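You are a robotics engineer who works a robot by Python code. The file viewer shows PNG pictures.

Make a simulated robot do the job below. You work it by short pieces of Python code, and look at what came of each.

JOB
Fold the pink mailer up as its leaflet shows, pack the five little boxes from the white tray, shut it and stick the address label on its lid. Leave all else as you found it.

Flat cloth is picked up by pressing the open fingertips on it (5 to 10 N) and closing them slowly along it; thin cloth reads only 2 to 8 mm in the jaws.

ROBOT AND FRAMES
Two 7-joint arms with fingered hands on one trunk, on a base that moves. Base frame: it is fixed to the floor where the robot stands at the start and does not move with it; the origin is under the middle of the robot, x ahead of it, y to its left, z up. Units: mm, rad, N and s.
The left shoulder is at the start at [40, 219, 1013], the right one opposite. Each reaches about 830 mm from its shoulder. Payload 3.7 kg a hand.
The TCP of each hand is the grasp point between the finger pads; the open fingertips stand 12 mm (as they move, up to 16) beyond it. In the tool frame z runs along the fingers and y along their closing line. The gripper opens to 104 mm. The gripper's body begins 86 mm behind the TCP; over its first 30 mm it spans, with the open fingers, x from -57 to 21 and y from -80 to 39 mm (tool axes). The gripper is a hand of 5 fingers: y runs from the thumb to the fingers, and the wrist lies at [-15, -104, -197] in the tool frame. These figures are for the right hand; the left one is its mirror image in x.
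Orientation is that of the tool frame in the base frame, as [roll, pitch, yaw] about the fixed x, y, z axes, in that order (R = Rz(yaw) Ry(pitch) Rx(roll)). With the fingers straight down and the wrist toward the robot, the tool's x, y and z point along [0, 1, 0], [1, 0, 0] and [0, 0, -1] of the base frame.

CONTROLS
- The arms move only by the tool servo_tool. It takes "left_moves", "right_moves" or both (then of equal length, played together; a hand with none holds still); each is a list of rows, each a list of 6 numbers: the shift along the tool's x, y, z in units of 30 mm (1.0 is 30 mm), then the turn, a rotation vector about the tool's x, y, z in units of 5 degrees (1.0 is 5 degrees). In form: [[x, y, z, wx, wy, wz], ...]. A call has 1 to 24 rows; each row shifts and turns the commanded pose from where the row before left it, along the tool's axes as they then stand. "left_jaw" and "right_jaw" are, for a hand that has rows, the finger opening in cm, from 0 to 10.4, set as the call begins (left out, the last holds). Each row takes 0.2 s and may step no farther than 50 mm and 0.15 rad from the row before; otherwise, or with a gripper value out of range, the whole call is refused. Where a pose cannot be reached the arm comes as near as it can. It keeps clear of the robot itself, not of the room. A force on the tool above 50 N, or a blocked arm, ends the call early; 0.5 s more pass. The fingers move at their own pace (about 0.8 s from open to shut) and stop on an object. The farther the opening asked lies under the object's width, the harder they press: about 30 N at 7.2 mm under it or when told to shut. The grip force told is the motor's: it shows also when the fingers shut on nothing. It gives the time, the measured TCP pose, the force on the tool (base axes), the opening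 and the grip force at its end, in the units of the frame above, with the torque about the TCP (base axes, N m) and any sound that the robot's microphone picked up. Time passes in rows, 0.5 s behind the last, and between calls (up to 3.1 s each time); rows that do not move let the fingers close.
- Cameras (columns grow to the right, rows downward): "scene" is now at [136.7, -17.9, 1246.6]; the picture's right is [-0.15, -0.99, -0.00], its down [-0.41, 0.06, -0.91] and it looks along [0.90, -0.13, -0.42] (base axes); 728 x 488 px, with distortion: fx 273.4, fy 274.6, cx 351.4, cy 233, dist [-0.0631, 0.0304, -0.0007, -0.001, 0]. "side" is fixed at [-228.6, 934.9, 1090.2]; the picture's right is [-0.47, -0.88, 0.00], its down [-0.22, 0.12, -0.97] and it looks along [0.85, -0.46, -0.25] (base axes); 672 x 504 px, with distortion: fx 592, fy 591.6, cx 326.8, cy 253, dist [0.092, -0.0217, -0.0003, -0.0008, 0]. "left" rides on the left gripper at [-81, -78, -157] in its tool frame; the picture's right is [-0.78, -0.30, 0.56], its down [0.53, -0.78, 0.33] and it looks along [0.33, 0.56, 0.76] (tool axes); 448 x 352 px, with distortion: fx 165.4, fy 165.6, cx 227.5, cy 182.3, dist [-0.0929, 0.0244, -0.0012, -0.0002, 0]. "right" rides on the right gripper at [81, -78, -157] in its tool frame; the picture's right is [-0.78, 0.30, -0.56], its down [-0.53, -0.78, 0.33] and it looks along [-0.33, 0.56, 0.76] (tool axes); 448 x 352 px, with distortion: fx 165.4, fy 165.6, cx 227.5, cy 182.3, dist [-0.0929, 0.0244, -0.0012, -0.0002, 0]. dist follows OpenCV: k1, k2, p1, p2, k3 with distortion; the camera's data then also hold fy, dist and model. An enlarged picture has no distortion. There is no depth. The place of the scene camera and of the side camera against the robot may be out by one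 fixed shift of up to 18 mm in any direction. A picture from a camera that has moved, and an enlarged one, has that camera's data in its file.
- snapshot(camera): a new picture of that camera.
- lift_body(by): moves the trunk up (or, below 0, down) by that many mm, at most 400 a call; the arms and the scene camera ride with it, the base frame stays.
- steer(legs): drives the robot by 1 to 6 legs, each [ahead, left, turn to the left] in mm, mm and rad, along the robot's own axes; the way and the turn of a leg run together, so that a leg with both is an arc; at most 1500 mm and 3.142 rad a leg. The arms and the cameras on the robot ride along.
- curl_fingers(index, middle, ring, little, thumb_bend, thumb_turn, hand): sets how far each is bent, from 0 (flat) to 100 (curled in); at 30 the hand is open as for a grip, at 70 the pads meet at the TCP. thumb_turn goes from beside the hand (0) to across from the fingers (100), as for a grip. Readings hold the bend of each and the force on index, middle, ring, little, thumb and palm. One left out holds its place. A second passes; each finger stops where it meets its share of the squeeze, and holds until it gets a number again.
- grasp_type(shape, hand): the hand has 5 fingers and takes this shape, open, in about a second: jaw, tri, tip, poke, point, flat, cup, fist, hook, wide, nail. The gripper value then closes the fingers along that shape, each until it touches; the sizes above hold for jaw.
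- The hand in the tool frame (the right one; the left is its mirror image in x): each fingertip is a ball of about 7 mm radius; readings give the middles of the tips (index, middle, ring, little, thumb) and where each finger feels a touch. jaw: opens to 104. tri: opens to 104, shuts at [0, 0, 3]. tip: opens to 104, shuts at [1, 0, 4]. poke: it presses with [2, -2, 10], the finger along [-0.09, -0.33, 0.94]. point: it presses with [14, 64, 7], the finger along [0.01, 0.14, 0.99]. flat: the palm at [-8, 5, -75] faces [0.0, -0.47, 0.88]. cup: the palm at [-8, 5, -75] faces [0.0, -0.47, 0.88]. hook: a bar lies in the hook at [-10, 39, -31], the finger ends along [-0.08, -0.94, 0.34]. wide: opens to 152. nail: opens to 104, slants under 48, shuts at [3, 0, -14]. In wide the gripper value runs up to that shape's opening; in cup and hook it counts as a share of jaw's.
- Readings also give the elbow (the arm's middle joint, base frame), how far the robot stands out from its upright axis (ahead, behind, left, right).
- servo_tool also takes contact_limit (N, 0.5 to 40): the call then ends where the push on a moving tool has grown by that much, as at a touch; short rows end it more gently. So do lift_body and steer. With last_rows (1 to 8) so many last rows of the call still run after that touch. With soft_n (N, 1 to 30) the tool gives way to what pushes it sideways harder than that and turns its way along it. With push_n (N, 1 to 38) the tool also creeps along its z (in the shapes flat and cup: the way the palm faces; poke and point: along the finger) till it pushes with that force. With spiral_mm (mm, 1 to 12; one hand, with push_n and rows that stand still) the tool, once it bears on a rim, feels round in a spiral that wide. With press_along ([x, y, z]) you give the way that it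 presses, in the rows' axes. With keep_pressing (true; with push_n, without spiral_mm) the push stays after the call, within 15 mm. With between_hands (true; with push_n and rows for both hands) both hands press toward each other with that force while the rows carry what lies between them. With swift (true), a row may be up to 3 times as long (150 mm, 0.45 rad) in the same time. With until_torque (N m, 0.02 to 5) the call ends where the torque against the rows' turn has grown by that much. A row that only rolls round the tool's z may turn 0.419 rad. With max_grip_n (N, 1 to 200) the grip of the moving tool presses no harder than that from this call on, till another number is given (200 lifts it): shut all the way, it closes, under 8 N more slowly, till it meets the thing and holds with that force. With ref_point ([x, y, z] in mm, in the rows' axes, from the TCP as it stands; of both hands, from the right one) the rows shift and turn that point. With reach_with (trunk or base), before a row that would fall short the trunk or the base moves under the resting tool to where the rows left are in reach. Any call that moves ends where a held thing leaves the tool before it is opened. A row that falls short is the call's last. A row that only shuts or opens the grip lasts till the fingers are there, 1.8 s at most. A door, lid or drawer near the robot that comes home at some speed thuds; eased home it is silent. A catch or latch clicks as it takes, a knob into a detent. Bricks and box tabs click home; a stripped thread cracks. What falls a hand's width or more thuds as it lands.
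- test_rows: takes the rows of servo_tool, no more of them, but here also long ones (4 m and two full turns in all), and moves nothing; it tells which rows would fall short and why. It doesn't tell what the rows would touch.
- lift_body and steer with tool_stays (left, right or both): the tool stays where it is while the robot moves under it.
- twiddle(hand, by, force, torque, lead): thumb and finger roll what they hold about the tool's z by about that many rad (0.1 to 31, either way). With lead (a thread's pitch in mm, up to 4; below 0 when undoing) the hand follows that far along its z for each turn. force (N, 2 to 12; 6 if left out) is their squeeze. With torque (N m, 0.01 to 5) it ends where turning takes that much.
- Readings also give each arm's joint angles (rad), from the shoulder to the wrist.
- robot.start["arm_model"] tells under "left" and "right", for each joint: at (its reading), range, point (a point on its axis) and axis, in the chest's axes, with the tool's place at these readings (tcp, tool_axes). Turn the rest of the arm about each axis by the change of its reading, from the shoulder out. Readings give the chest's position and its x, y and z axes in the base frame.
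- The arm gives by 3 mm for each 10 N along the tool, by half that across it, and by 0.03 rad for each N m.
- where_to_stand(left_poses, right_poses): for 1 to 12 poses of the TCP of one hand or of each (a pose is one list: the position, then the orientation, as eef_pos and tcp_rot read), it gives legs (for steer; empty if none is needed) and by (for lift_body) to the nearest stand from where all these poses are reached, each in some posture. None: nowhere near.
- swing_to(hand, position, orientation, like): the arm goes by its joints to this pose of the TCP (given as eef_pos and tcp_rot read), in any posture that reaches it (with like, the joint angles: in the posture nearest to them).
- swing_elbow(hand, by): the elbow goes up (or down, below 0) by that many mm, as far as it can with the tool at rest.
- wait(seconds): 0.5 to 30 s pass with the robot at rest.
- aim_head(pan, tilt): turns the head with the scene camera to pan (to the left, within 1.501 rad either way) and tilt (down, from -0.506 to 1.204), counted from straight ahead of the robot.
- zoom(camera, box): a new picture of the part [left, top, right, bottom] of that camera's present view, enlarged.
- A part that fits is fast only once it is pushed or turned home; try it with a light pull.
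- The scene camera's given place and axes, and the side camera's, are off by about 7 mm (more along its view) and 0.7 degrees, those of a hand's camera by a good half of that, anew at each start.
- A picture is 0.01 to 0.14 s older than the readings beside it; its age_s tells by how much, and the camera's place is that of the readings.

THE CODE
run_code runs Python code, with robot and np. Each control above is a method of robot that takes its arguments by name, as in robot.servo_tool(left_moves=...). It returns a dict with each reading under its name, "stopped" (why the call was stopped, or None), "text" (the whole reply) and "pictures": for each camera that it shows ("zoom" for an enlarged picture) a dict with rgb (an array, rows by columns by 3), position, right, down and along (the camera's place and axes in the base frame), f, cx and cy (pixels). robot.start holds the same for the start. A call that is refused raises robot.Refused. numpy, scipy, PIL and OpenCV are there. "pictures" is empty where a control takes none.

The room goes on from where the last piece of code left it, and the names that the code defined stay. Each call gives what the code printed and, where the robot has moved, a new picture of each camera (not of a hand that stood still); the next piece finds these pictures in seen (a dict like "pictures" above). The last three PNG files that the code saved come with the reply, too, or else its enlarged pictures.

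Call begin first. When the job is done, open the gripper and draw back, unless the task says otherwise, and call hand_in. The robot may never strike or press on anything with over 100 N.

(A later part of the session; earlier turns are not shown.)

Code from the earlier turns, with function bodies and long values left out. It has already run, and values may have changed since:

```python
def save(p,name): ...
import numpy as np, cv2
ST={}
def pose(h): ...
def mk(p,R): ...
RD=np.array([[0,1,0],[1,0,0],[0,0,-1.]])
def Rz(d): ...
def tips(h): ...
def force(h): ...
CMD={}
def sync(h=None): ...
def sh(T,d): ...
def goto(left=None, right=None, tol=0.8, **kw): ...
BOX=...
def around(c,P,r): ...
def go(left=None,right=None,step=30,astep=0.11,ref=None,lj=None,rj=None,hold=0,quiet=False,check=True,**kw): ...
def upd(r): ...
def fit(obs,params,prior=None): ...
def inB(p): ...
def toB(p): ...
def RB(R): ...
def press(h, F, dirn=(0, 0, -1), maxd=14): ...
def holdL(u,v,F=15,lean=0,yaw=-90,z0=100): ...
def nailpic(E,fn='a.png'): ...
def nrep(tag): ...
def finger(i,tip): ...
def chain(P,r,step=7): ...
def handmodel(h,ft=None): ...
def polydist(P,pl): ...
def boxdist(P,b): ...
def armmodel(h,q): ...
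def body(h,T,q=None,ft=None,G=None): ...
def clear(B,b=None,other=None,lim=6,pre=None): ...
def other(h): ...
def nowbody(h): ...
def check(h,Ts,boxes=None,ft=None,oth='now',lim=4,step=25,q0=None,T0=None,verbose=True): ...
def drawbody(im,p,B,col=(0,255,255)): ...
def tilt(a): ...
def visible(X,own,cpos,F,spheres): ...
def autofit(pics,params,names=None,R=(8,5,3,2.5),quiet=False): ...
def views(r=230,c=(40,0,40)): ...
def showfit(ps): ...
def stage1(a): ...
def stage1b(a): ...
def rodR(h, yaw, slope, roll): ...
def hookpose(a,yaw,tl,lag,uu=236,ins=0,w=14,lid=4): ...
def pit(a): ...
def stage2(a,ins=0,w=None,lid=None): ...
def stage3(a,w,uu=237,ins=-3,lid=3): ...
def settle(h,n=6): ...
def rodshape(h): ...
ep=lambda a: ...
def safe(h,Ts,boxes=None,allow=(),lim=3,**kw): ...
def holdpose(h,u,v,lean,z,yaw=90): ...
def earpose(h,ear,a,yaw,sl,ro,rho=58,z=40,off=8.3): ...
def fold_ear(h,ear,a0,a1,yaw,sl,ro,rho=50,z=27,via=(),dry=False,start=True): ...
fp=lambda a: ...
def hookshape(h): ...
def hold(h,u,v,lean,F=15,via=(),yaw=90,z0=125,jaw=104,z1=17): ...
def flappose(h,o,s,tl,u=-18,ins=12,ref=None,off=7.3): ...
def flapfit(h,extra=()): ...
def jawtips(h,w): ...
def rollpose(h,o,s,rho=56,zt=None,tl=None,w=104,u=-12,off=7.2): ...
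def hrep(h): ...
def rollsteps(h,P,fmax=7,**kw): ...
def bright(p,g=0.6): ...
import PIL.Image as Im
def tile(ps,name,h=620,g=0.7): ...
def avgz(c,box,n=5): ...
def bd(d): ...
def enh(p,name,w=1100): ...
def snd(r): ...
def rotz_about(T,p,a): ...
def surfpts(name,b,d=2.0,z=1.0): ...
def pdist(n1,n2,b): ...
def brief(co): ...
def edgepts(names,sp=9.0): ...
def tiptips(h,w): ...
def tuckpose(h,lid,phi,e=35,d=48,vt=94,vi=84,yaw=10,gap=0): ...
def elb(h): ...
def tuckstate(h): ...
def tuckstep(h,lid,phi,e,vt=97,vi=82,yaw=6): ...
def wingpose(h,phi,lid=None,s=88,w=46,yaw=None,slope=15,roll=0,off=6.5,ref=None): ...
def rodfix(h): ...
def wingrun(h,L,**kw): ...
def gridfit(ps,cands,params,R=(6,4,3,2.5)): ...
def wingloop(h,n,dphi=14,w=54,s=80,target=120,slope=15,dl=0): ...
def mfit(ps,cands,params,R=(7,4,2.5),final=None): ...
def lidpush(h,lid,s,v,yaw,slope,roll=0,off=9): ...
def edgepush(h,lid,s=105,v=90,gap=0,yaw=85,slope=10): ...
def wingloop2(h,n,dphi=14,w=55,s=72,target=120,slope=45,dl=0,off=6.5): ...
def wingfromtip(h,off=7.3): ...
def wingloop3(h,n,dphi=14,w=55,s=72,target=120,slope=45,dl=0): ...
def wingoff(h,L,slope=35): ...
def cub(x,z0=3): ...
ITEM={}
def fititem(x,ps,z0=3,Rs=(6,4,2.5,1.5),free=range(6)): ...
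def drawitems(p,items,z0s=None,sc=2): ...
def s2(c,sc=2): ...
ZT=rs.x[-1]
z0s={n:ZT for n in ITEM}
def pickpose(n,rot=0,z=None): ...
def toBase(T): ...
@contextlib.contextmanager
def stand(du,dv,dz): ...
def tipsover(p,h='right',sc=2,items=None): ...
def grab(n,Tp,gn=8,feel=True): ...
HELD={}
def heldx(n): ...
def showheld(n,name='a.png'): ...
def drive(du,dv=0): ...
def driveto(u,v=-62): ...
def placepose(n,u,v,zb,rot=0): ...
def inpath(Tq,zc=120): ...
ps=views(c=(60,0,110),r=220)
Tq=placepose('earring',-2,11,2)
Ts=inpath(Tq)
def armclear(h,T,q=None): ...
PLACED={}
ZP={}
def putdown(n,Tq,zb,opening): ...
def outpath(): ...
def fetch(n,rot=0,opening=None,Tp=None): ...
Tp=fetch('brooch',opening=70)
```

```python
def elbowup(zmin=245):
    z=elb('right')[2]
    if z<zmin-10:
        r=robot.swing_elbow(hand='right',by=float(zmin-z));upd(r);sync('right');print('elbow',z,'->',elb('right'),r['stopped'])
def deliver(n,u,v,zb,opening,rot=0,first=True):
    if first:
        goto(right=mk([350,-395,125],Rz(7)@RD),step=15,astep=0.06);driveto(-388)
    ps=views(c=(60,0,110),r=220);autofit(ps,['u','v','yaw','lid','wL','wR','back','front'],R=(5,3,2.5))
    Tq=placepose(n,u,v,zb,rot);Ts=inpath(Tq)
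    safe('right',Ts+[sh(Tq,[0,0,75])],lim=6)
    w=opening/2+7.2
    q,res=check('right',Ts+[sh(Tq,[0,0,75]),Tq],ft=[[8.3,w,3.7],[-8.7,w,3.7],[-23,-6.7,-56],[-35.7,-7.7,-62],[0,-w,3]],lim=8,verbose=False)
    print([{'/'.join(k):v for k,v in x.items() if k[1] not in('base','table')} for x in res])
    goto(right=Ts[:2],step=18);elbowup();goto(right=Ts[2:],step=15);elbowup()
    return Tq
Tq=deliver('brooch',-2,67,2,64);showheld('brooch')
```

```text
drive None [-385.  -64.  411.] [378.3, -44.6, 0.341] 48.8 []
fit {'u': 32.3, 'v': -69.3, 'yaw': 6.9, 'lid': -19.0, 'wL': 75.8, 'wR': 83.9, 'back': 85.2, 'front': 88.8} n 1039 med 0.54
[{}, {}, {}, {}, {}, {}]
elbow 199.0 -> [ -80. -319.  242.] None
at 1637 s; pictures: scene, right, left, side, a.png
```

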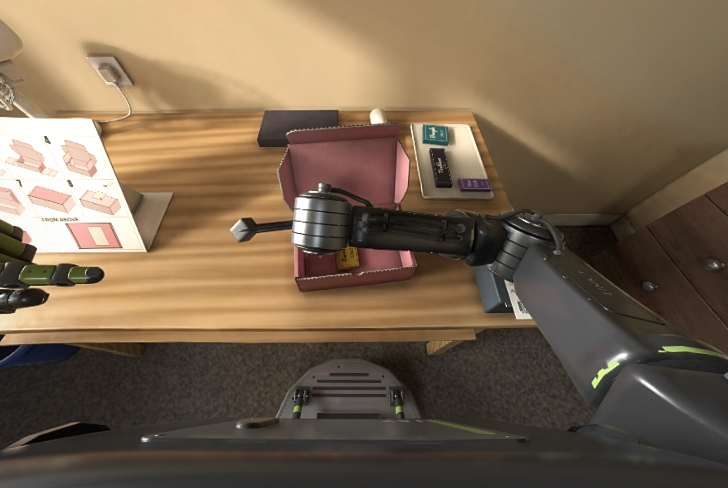

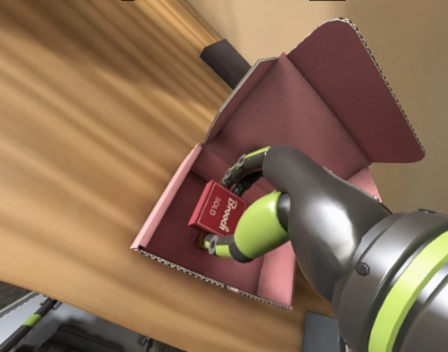

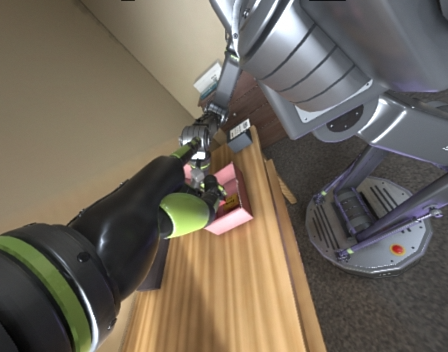

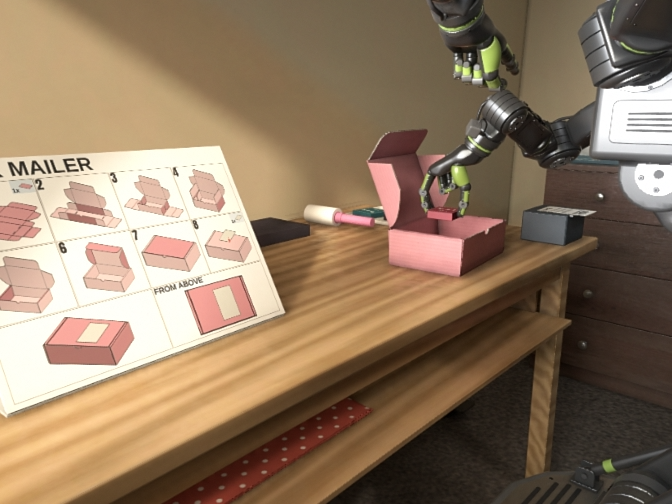

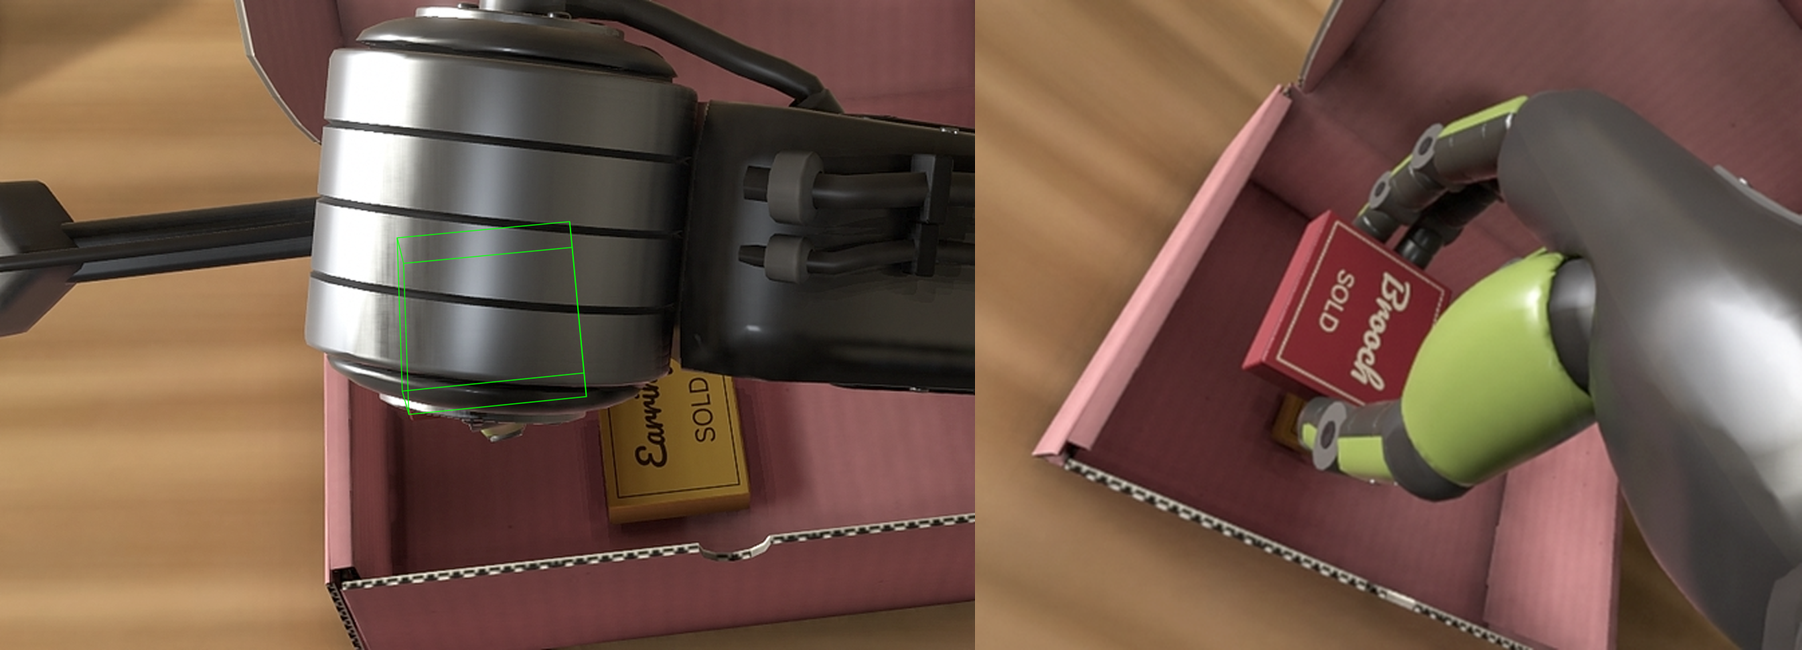

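```python
putdown('brooch',Tq,2,64);outpath()
p=around('scene',inB([0,0,20]),125);Im.fromarray(drawitems(p,PLACED,ZP,1.3)).save('a.png')
del z0s['brooch']
driveto(-188)
Tp=fetch('bangle',opening=88)
print(tips('right').round(1))
rem={n:ITEM[n] for n in z0s}
p=around('scene',[470,-345,20],90);q=robot.zoom(camera='right',box=[140,110,300,270])['pictures']['zoom'];tile([tipsover(p,items=rem),q],'b.png',750,0.9)
```

```text
down 2.5 [4.1, 4.2, 0.0, 0.1, 8.0, 0.1] [ 0.1 -0.9  1.4] [-109. -324.  207.]
open 65.4 [0.0, 0.0, 0.0, 0.1, 0.0, 0.1] []
None []
drive None [-188.  -62.  413.] [563.7, 22.4, 0.339] 65.4 []
[1.035, 0.604, -1.159, 1.115, 0.724, -0.944, 0.74] 89.1
[[ 514.4 -337.9   38.8]
 [ 511.5 -356.1   38.4]
 [ 452.5 -364.2   97.3]
 [ 449.2 -375.4  105.7]
 [ 410.7 -332.4   39.6]]
at 1661 s; pictures: scene, right, left, side, a.png
```

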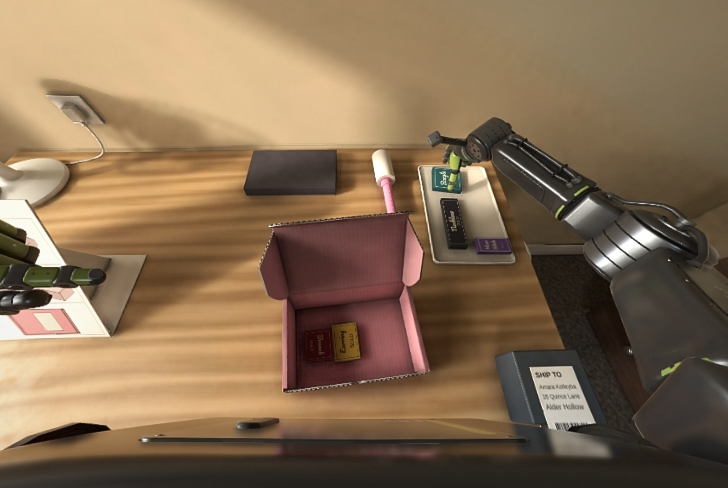

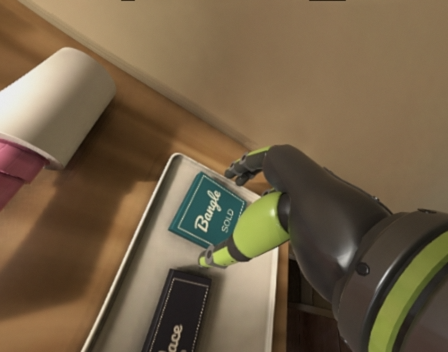

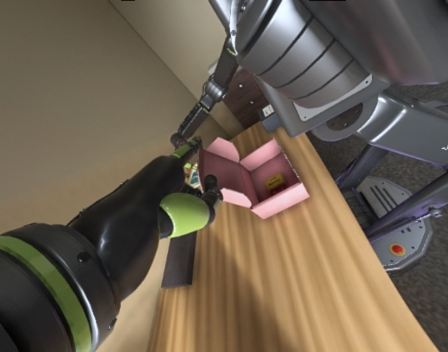

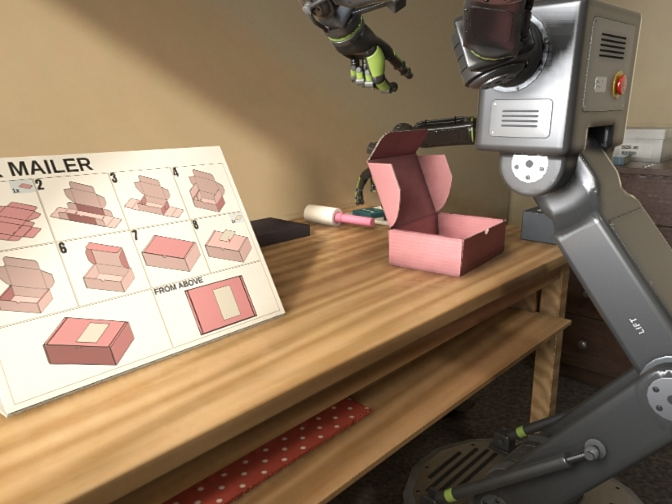

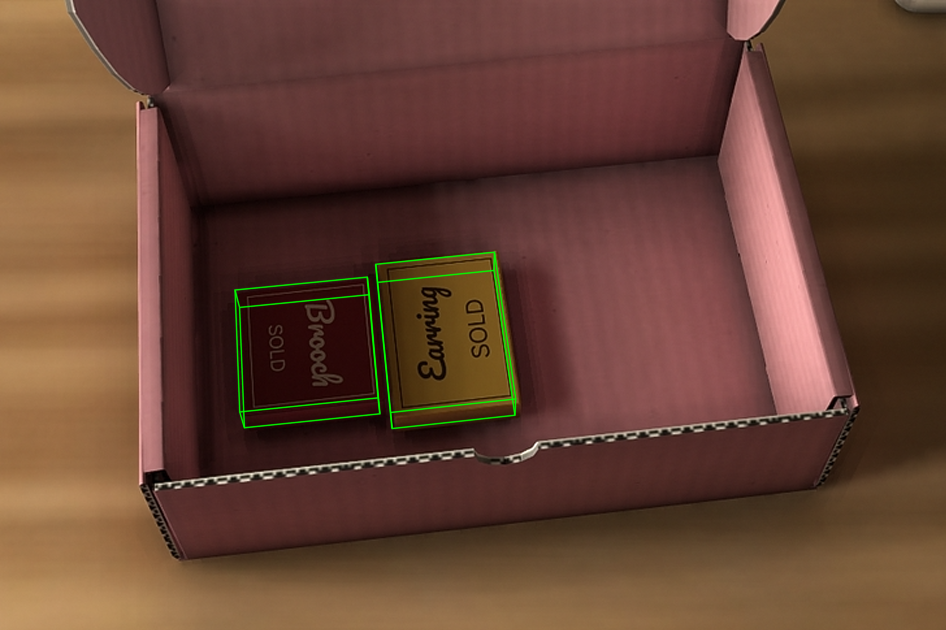

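```python
goto(right=sh(Tp,bd([-2,0,11])),step=4)
for i in range(10):
    if max(ST['right_finger forces'])>0.5 or tips('right')[:2,2].min()<13.5: break
    go(right=sh(CMD['right'],[0,0,-1.2]),quiet=True);print(tips('right')[[0,1,4]].round(1).tolist(),ST['right_finger forces'])
print(ST['right_touch'])
q=robot.zoom(camera='right',box=[170,140,290,260])['pictures']['zoom'];q2=around('side',[480,-345,20],60);tile([q,q2],'c.png',700,0.9)
```

```text
[[513.0, -336.5, 23.6], [510.2, -354.7, 23.1], [409.2, -331.7, 23.7]] [0.0, 0.0, 0.0, 0.0, 0.0, 0.1]
[[512.9, -336.7, 22.5], [510.1, -354.9, 22.1], [409.2, -331.9, 22.6]] [0.0, 0.0, 0.1, 0.0, 0.1, 0.1]
[[512.5, -337.0, 20.9], [509.7, -355.2, 20.4], [408.8, -332.2, 21.0]] [0.0, 0.0, 0.1, 0.1, 0.0, 0.1]
[[512.7, -336.7, 20.4], [509.9, -354.9, 20.0], [409.0, -331.9, 20.5]] [0.2, 0.2, 0.1, 0.0, 0.0, 0.0]
[[513.2, -336.5, 18.4], [510.4, -354.7, 17.9], [409.5, -331.7, 18.5]] [0.1, 0.1, 0.0, 0.1, 0.0, 0.0]
[[513.4, -337.1, 16.7], [510.6, -355.3, 16.2], [409.7, -332.3, 17.0]] [0.1, 0.2, 0.1, 0.0, 0.0, 0.0]
[[513.4, -337.7, 16.2], [510.6, -355.9, 15.8], [409.7, -332.9, 16.3]] [0.1, 0.0, 0.0, 0.1, 0.0, 0.1]
[[513.9, -337.0, 15.2], [511.1, -355.2, 14.7], [410.1, -332.2, 15.3]] [0.0, 0.0, 0.0, 0.0, 0.0, 0.1]
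[[513.4, -335.9, 12.7], [510.6, -354.1, 12.2], [409.7, -331.1, 12.8]] [0.0, 0.1, 0.0, 0.1, 0.1, 0.0]
None
at 1668 s; pictures: scene, right, side, c.png
```

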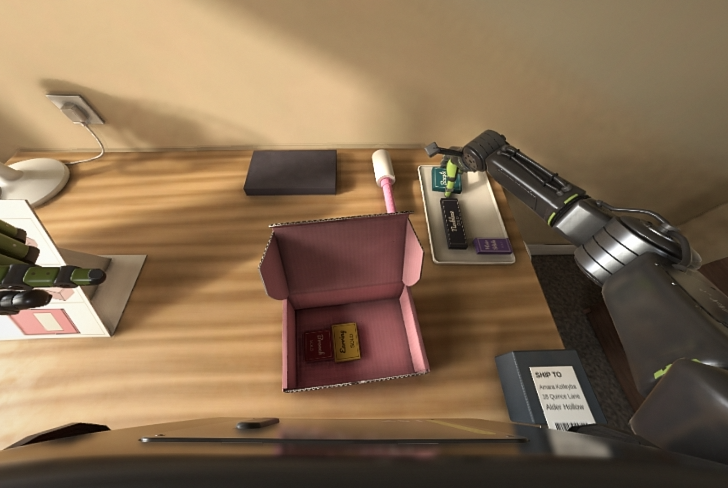

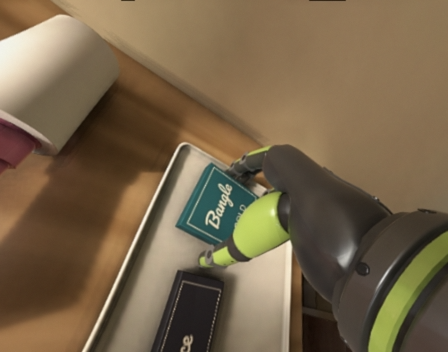

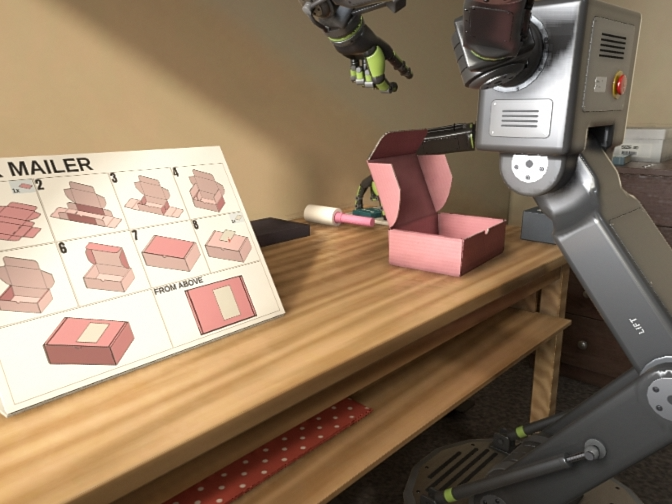

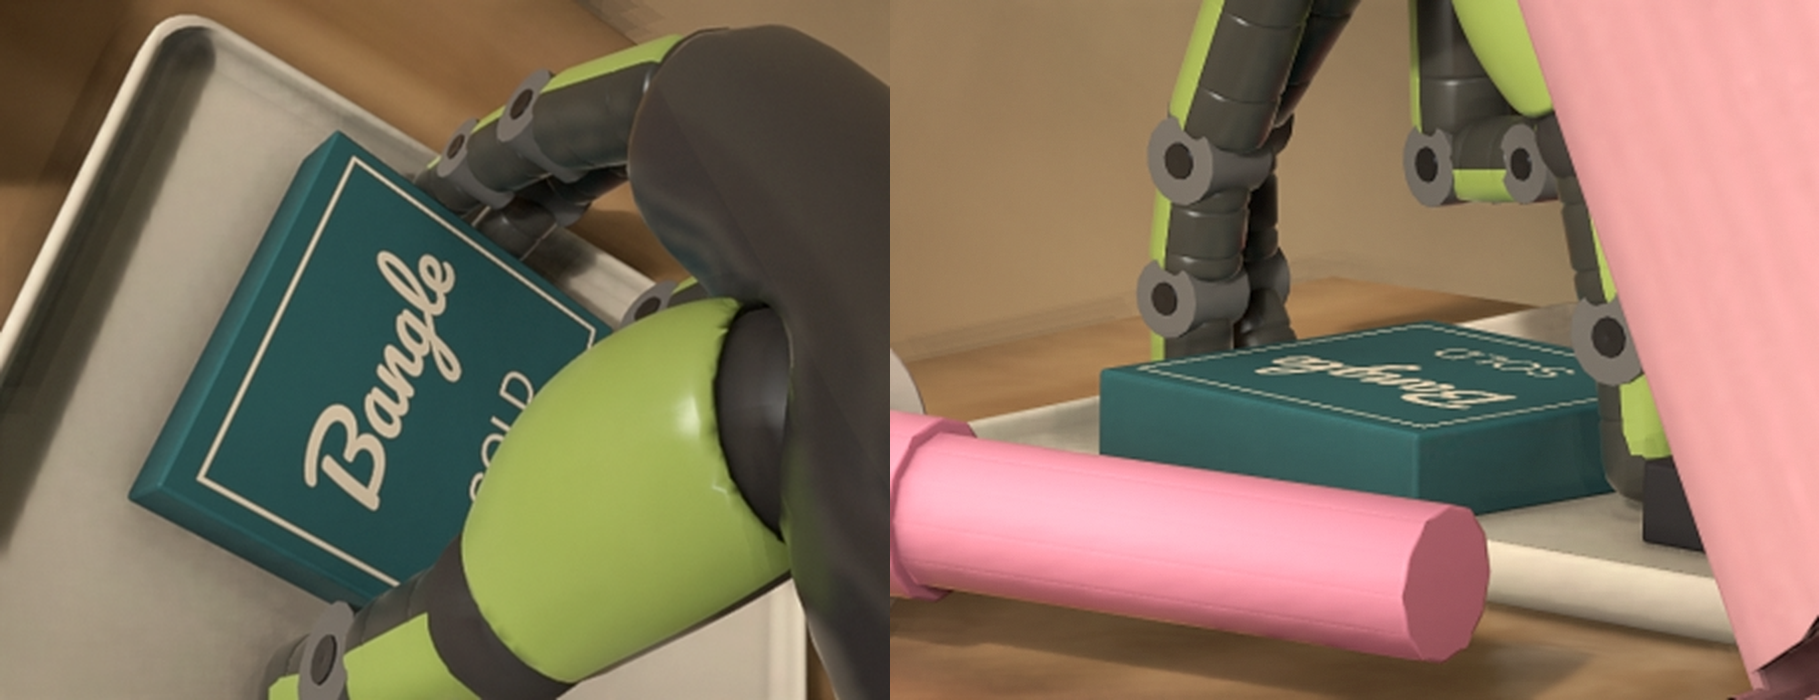

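```python
import inspect
print(np.round(pose('right'),2)); print(np.round(tips('right'),1)); print(ITEM, HELD.keys(), PLACED)
```

```text
[[   0.13    0.99    0.    461.33]
 [   0.99   -0.13   -0.   -338.58]
 [  -0.      0.     -1.     16.3 ]
 [   0.      0.      0.      1.  ]]
[[ 513.4 -335.9   12.7]
 [ 510.6 -354.1   12.2]
 [ 451.2 -362.7   70.7]
 [ 447.9 -374.    79. ]
 [ 409.7 -331.1   12.8]]
{'bangle': array([ 462.9 , -339.23,   -7.96,   78.9 ,   78.39,   19.4 ]), 'brooch': array([ 460.34, -423.8 ,   -1.49,   54.47,   53.77,   19.07]), 'earring': array([ 362.75, -404.71,  -32.84,   66.86,   49.  ,   19.36]), 'necklace': array([ 318.43, -330.23,   -1.58,  148.85,   43.67,   16.92]), 'hair': array([ 249.85, -416.1 ,   -0.3 ,   39.47,   84.11,   16.3 ])} dict_keys(['earring', 'brooch']) {'earring': array([ 28.86, -57.37,   7.16,  66.86,  49.  ,  17.02]), 'brooch': array([22.83, -2.22,  6.82, 54.47, 53.77, 16.74])}
at 1668 s; pictures: none, as the robot has not moved
```

```python
h='right';n='bangle'
sync(h)
go(right=sh(CMD[h],[0,0,1.2]),quiet=True)
r=go(right=CMD[h],rj=0,hold=7,max_grip_n=8,quiet=True);print('w',ST['right_width'],ST['right_finger forces'],tips(h)[[0,1,4]].round(1).tolist(),force(h).round(1))
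x=ITEM[n];Mi=mk([x[0],x[1],ZT],Rz(x[2]));HELD[n]=np.linalg.inv(pose(h))@Mi
r=go(right=[sh(CMD[h],[0,0,12]),sh(CMD[h],[0,0,70])],step=8,hold=2,quiet=True);print(r['stopped'],'w',ST['right_width'],ST['right_finger forces'],force(h).round(1))
showheld(n)
```

```text
w 78.2 [2.8, 3.5, 0.0, 0.0, 6.3, 0.1] [[506.1, -335.7, 12.3], [504.4, -353.6, 12.0], [414.8, -333.2, 13.3]] [ 0.2 -0.6 -0.5]
None w 78.5 [3.1, 3.6, 0.0, 0.0, 6.5, 0.0] [ 0.3  0.3 -0.3]
at 1673 s; pictures: scene, right, side, a.png
```

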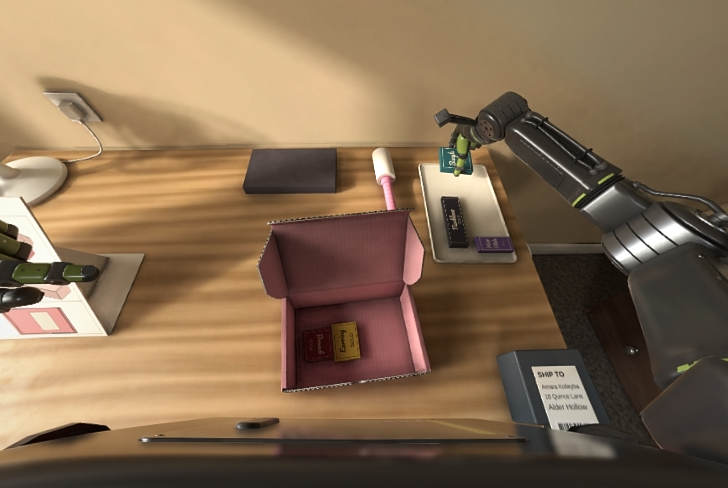

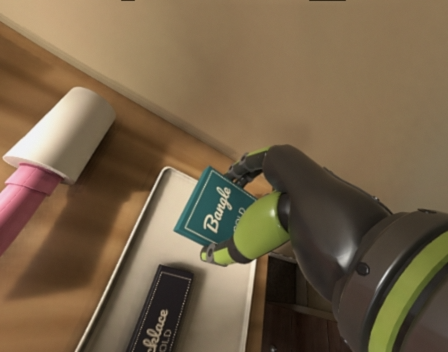

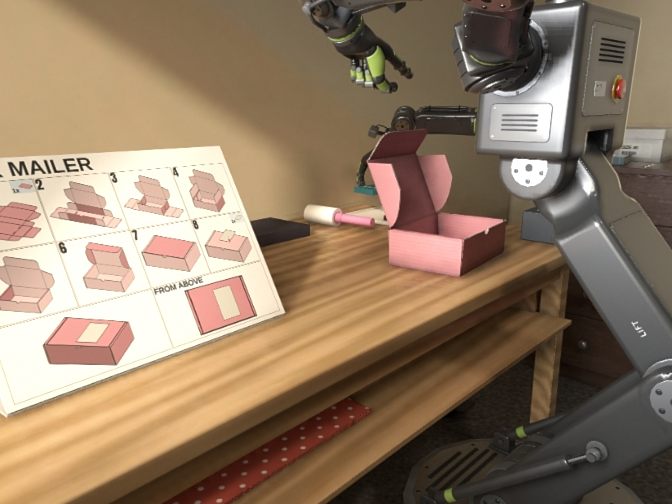

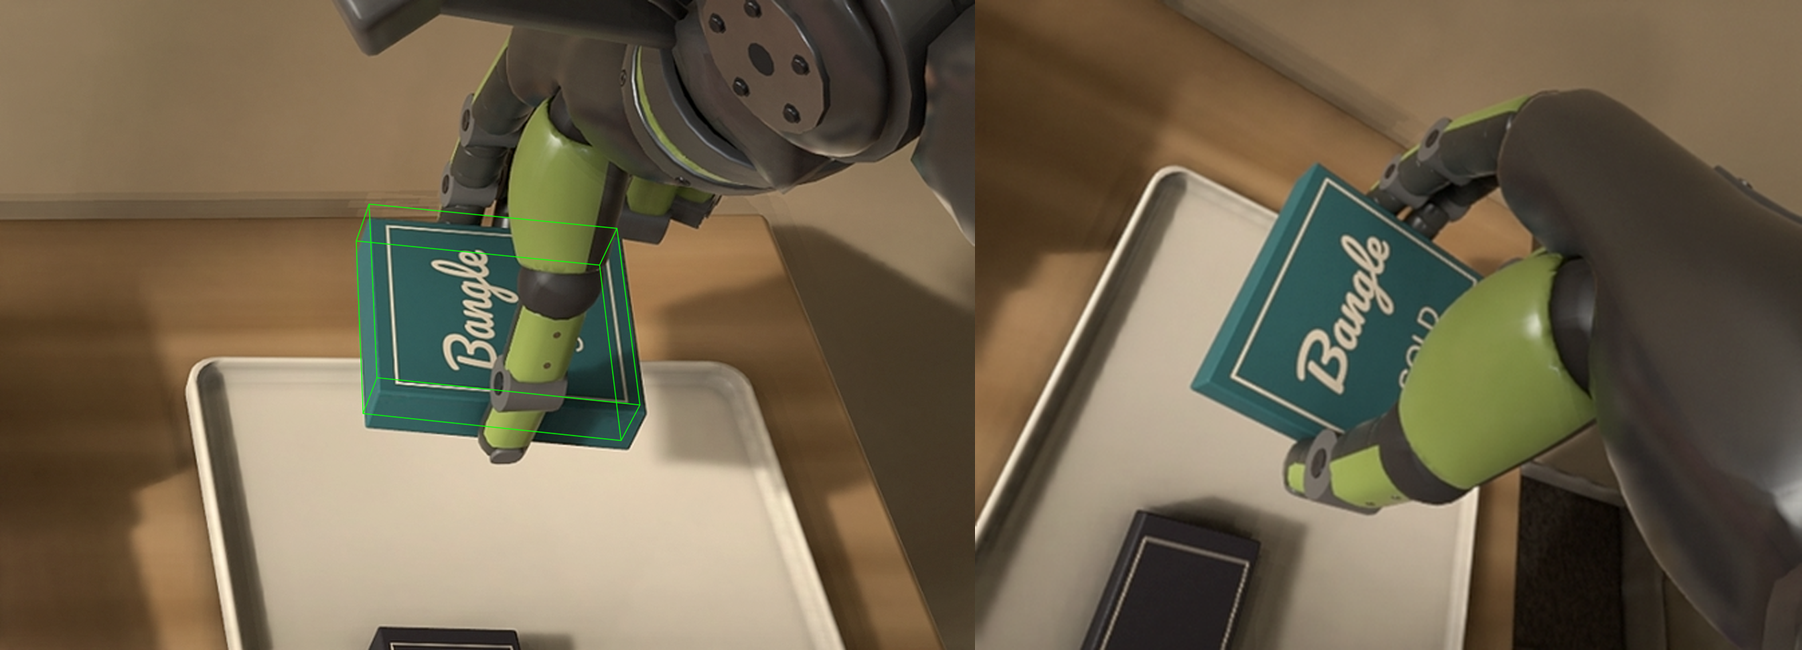

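```python
Tq=deliver('bangle',0,-59,2,88)
print(BOX)
showheld('bangle')
```

```text
drive None [-387.  -61.  407.] [373.0, -43.7, 0.338] 76.3 []
fit {'u': 32.2, 'v': -69.3, 'yaw': 6.9, 'lid': -18.9, 'wL': 75.8, 'wR': 83.9, 'back': 85.1, 'front': 88.8} n 1041 med 0.52
[{}, {}, {}, {}, {}, {}]
{'u': 32.21820049974918, 'v': -69.2952028765649, 'yaw': 6.893043381761358, 'front': 88.8181286006399, 'back': 85.11351364555283, 'lid': -18.90963653075205, 'tuck': 55.72148737226084, 'wL': 75.82488740857293, 'wR': 83.9481451958665, 'eFL': 93.54514295506458, 'eFR': 91.78654263769216, 'eBL': 88.08612229831542, 'eBR': 88.29144078862282, 'oL': 90.05567100307297, 'oR': 88.92157640673739, 'sL': 85, 'sR': 85, 'iL': 95, 'iR': 95, 'pitch': 0, 'roll': 0, 'rollR': 0}
at 1687 s; pictures: scene, right, left, side, a.png
```

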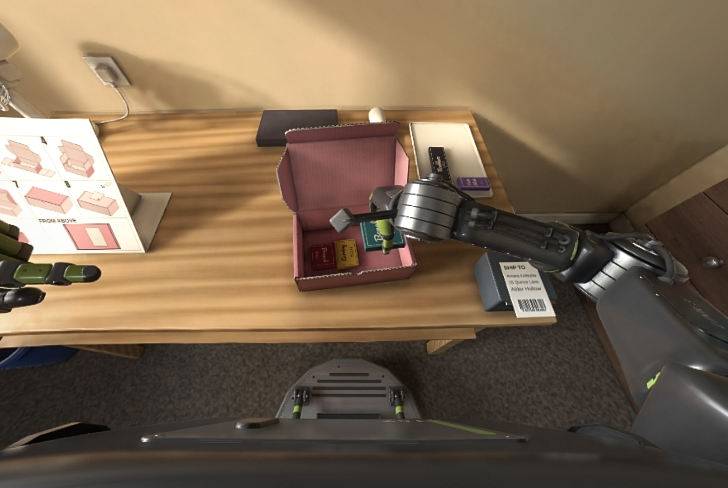

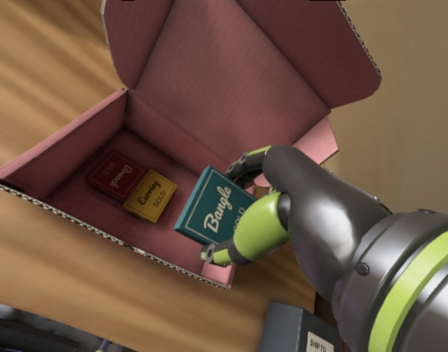

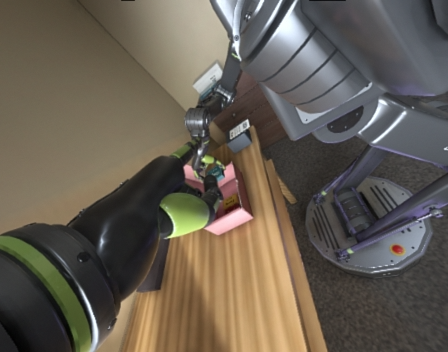

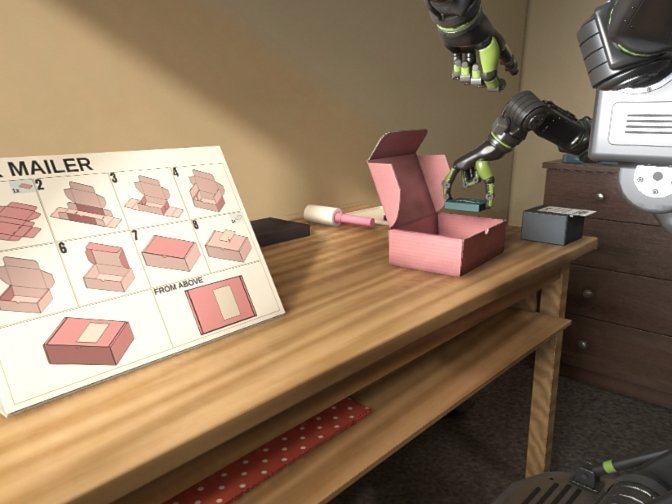

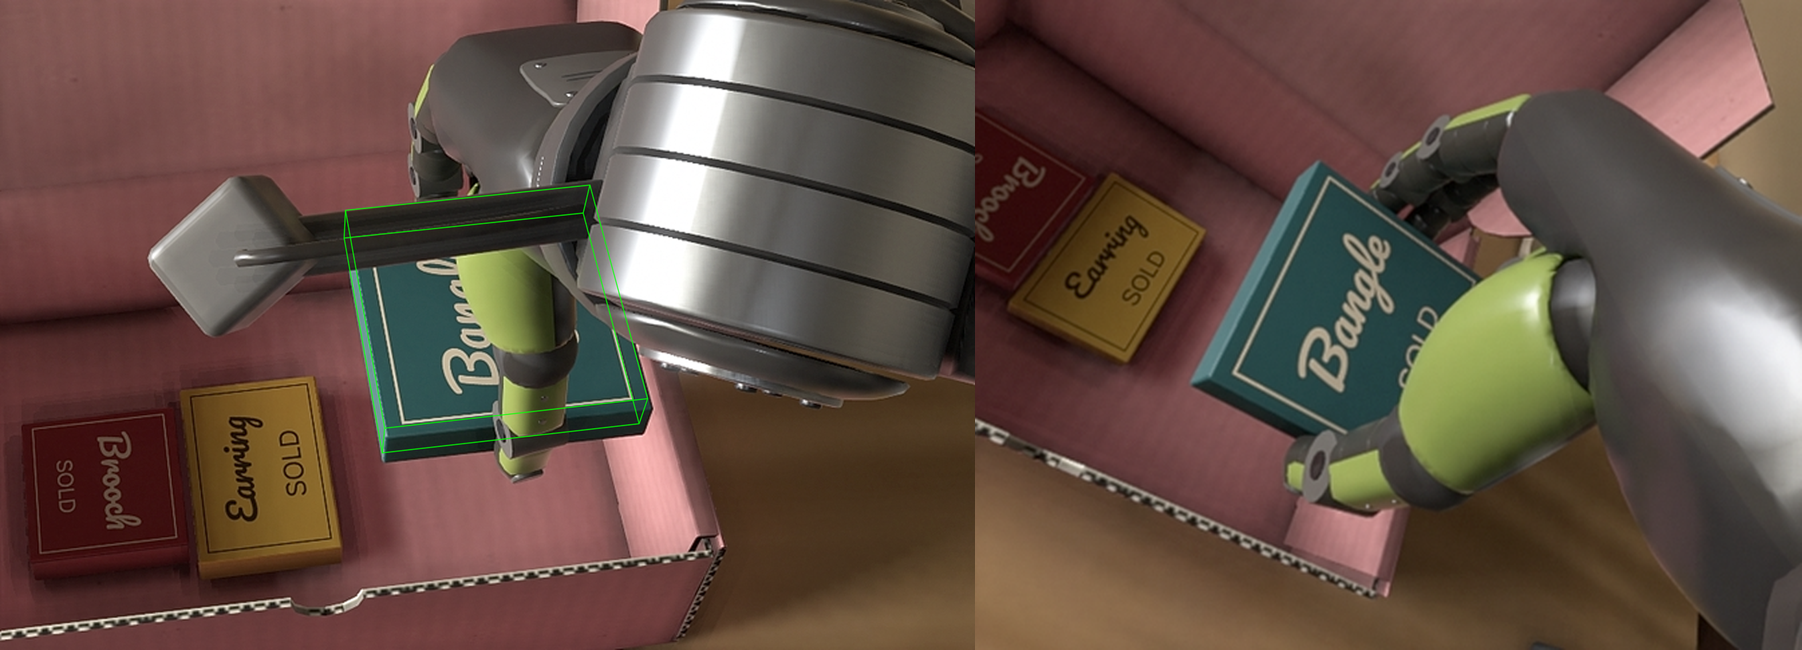

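```python
putdown('bangle',Tq,2,87)
outpath()
ps=views(c=(60,0,110),r=220);autofit(ps,['u','v','yaw','lid','wL','wR','back','front'],R=(5,3,2.5))
p=around('scene',inB([0,0,20]),150);save(drawitems(p,PLACED,ZP),'a.png')
```

```text
down 4.6 [2.6, 4.4, 0.0, 0.1, 7.0, 0.0] [-0.8 -0.2  5.1] [-153. -436.  208.]
open 88.6 [0.0, 0.0, 0.1, 0.0, 0.1, 0.0] []
None []
fit {'u': 32.2, 'v': -69.5, 'yaw': 6.9, 'lid': -18.8, 'wL': 75.8, 'wR': 83.9, 'back': 85.0, 'front': 89.3} n 1041 med 0.55
Traceback (most recent call last):
  File "code204", line 4, in <module>
    p=around('scene',inB([0,0,20]),150);save(drawitems(p,PLACED,ZP),'a.png')
                                        ~~~~^^^^^^^^^^^^^^^^^^^^^^^^^^^^^^^^
  File "code1", line 6, in save
    def save(p,name): Image.fromarray(p['rgb']).save(name)
                                      ~^^^^^^^
IndexError: only integers, slices (`:`), ellipsis (`...`), numpy.newaxis (`None`) and integer or boolean arrays are valid indices
at 1706 s; pictures: scene, right, side, 2537_zoom.png, 2539_zoom.png, 2541_zoom.png
```

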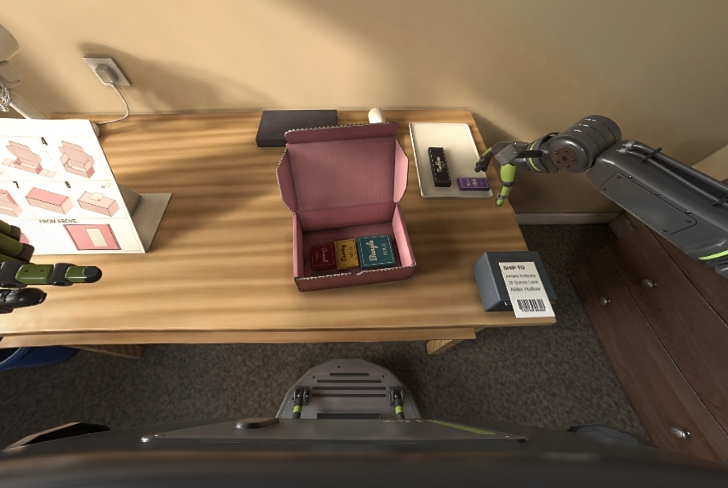

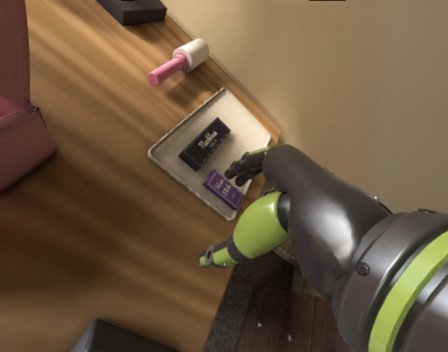

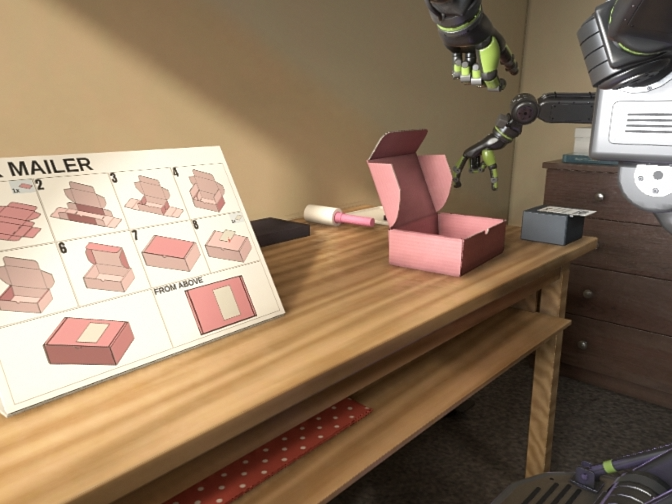

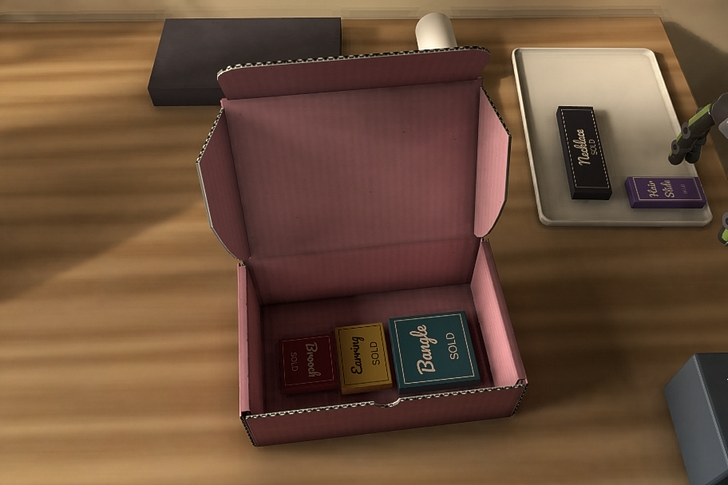

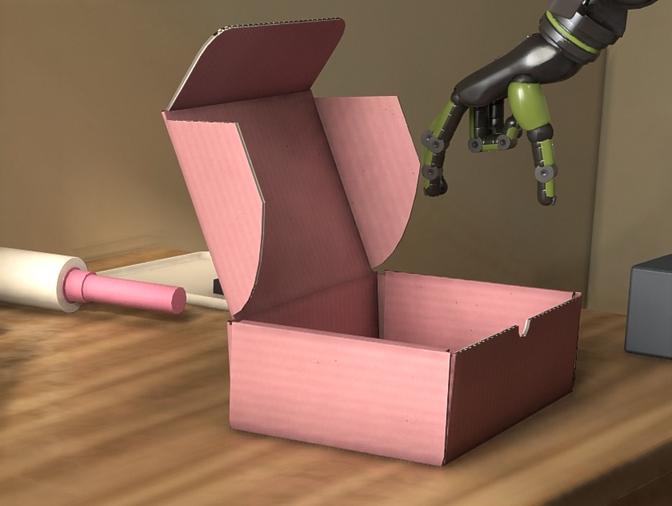

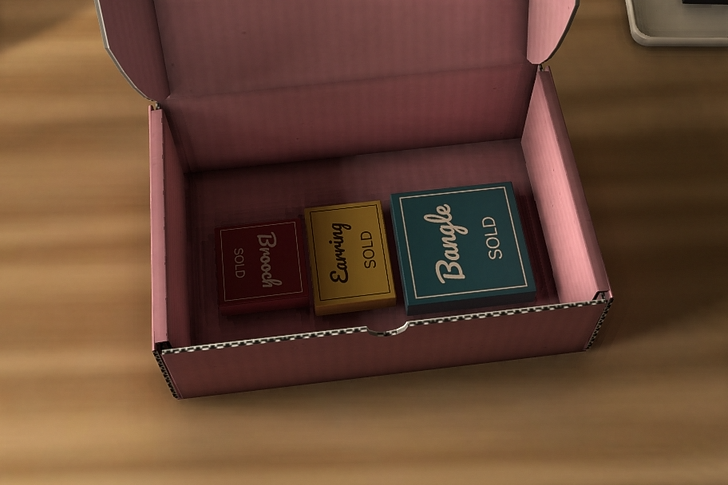

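```python
driveto(-188)
sync('right')
Tp=pickpose('necklace',90)
print(np.round(Tp,2))
q,res=check('right',[sh(Tp,[0,0,100]),sh(Tp,[0,0,26]),Tp],verbose=True)
print(np.round(q,2), ST['right_joint angles'])
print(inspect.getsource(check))
```

```text
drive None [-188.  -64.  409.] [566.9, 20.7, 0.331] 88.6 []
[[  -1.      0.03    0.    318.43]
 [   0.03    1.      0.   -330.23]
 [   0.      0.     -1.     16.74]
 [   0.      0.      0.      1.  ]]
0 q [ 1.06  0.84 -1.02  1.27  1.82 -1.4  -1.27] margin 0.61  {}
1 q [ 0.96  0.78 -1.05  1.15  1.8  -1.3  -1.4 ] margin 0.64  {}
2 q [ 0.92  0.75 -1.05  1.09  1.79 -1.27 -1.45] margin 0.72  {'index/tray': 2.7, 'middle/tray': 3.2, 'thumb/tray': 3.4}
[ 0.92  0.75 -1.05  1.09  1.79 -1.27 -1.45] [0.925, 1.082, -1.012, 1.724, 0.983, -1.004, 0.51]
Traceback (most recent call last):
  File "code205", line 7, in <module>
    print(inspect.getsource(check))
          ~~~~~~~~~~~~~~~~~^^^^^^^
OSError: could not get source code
at 1708 s; pictures: scene, right, left, side
```

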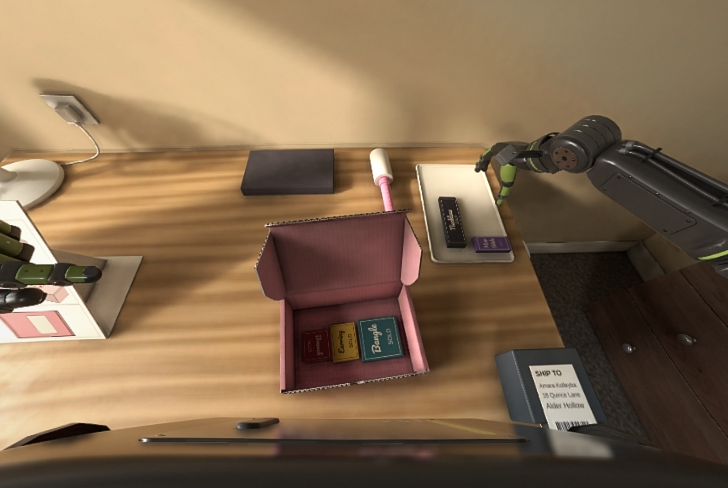

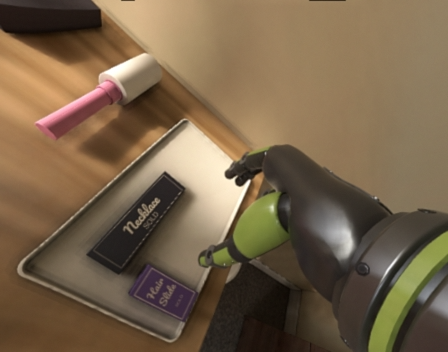

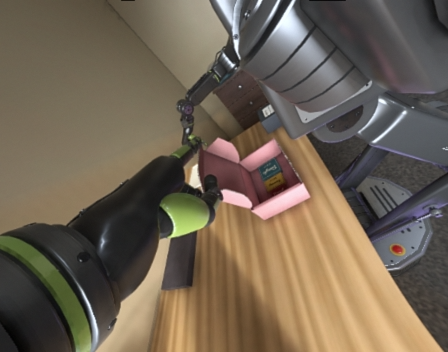

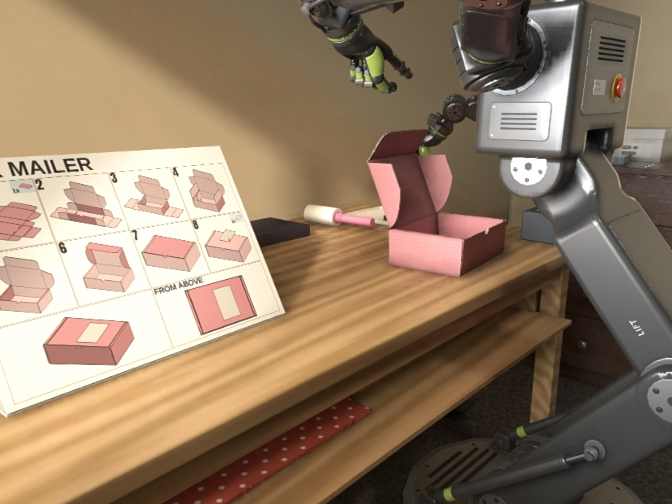

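```python
goto(right=sh(Tp,[0,-20,105]),rj=60,step=15,astep=0.07)
Tp=fetch('necklace',90,60)
print(tips('right').round(1))
p=around('scene',[318,-340,15],120);q=robot.zoom(camera='right',box=[100,100,340,340])['pictures']['zoom']
tile([drawitems(p,{k:ITEM[k] for k in('necklace','hair')}),drawitems(q,{k:ITEM[k] for k in('necklace','hair')})],'a.png',650,0.85)
```

```text
[0.939, 0.78, -1.018, 1.162, 1.782, -1.311, -1.395] 61.1
[[ 310.3 -293.7   40.2]
 [ 327.9 -293.6   39.7]
 [ 344.2 -338.    98.8]
 [ 354.9 -339.7  104.8]
 [ 317.1 -368.4   41. ]]
at 1717 s; pictures: scene, right, side, a.png
```

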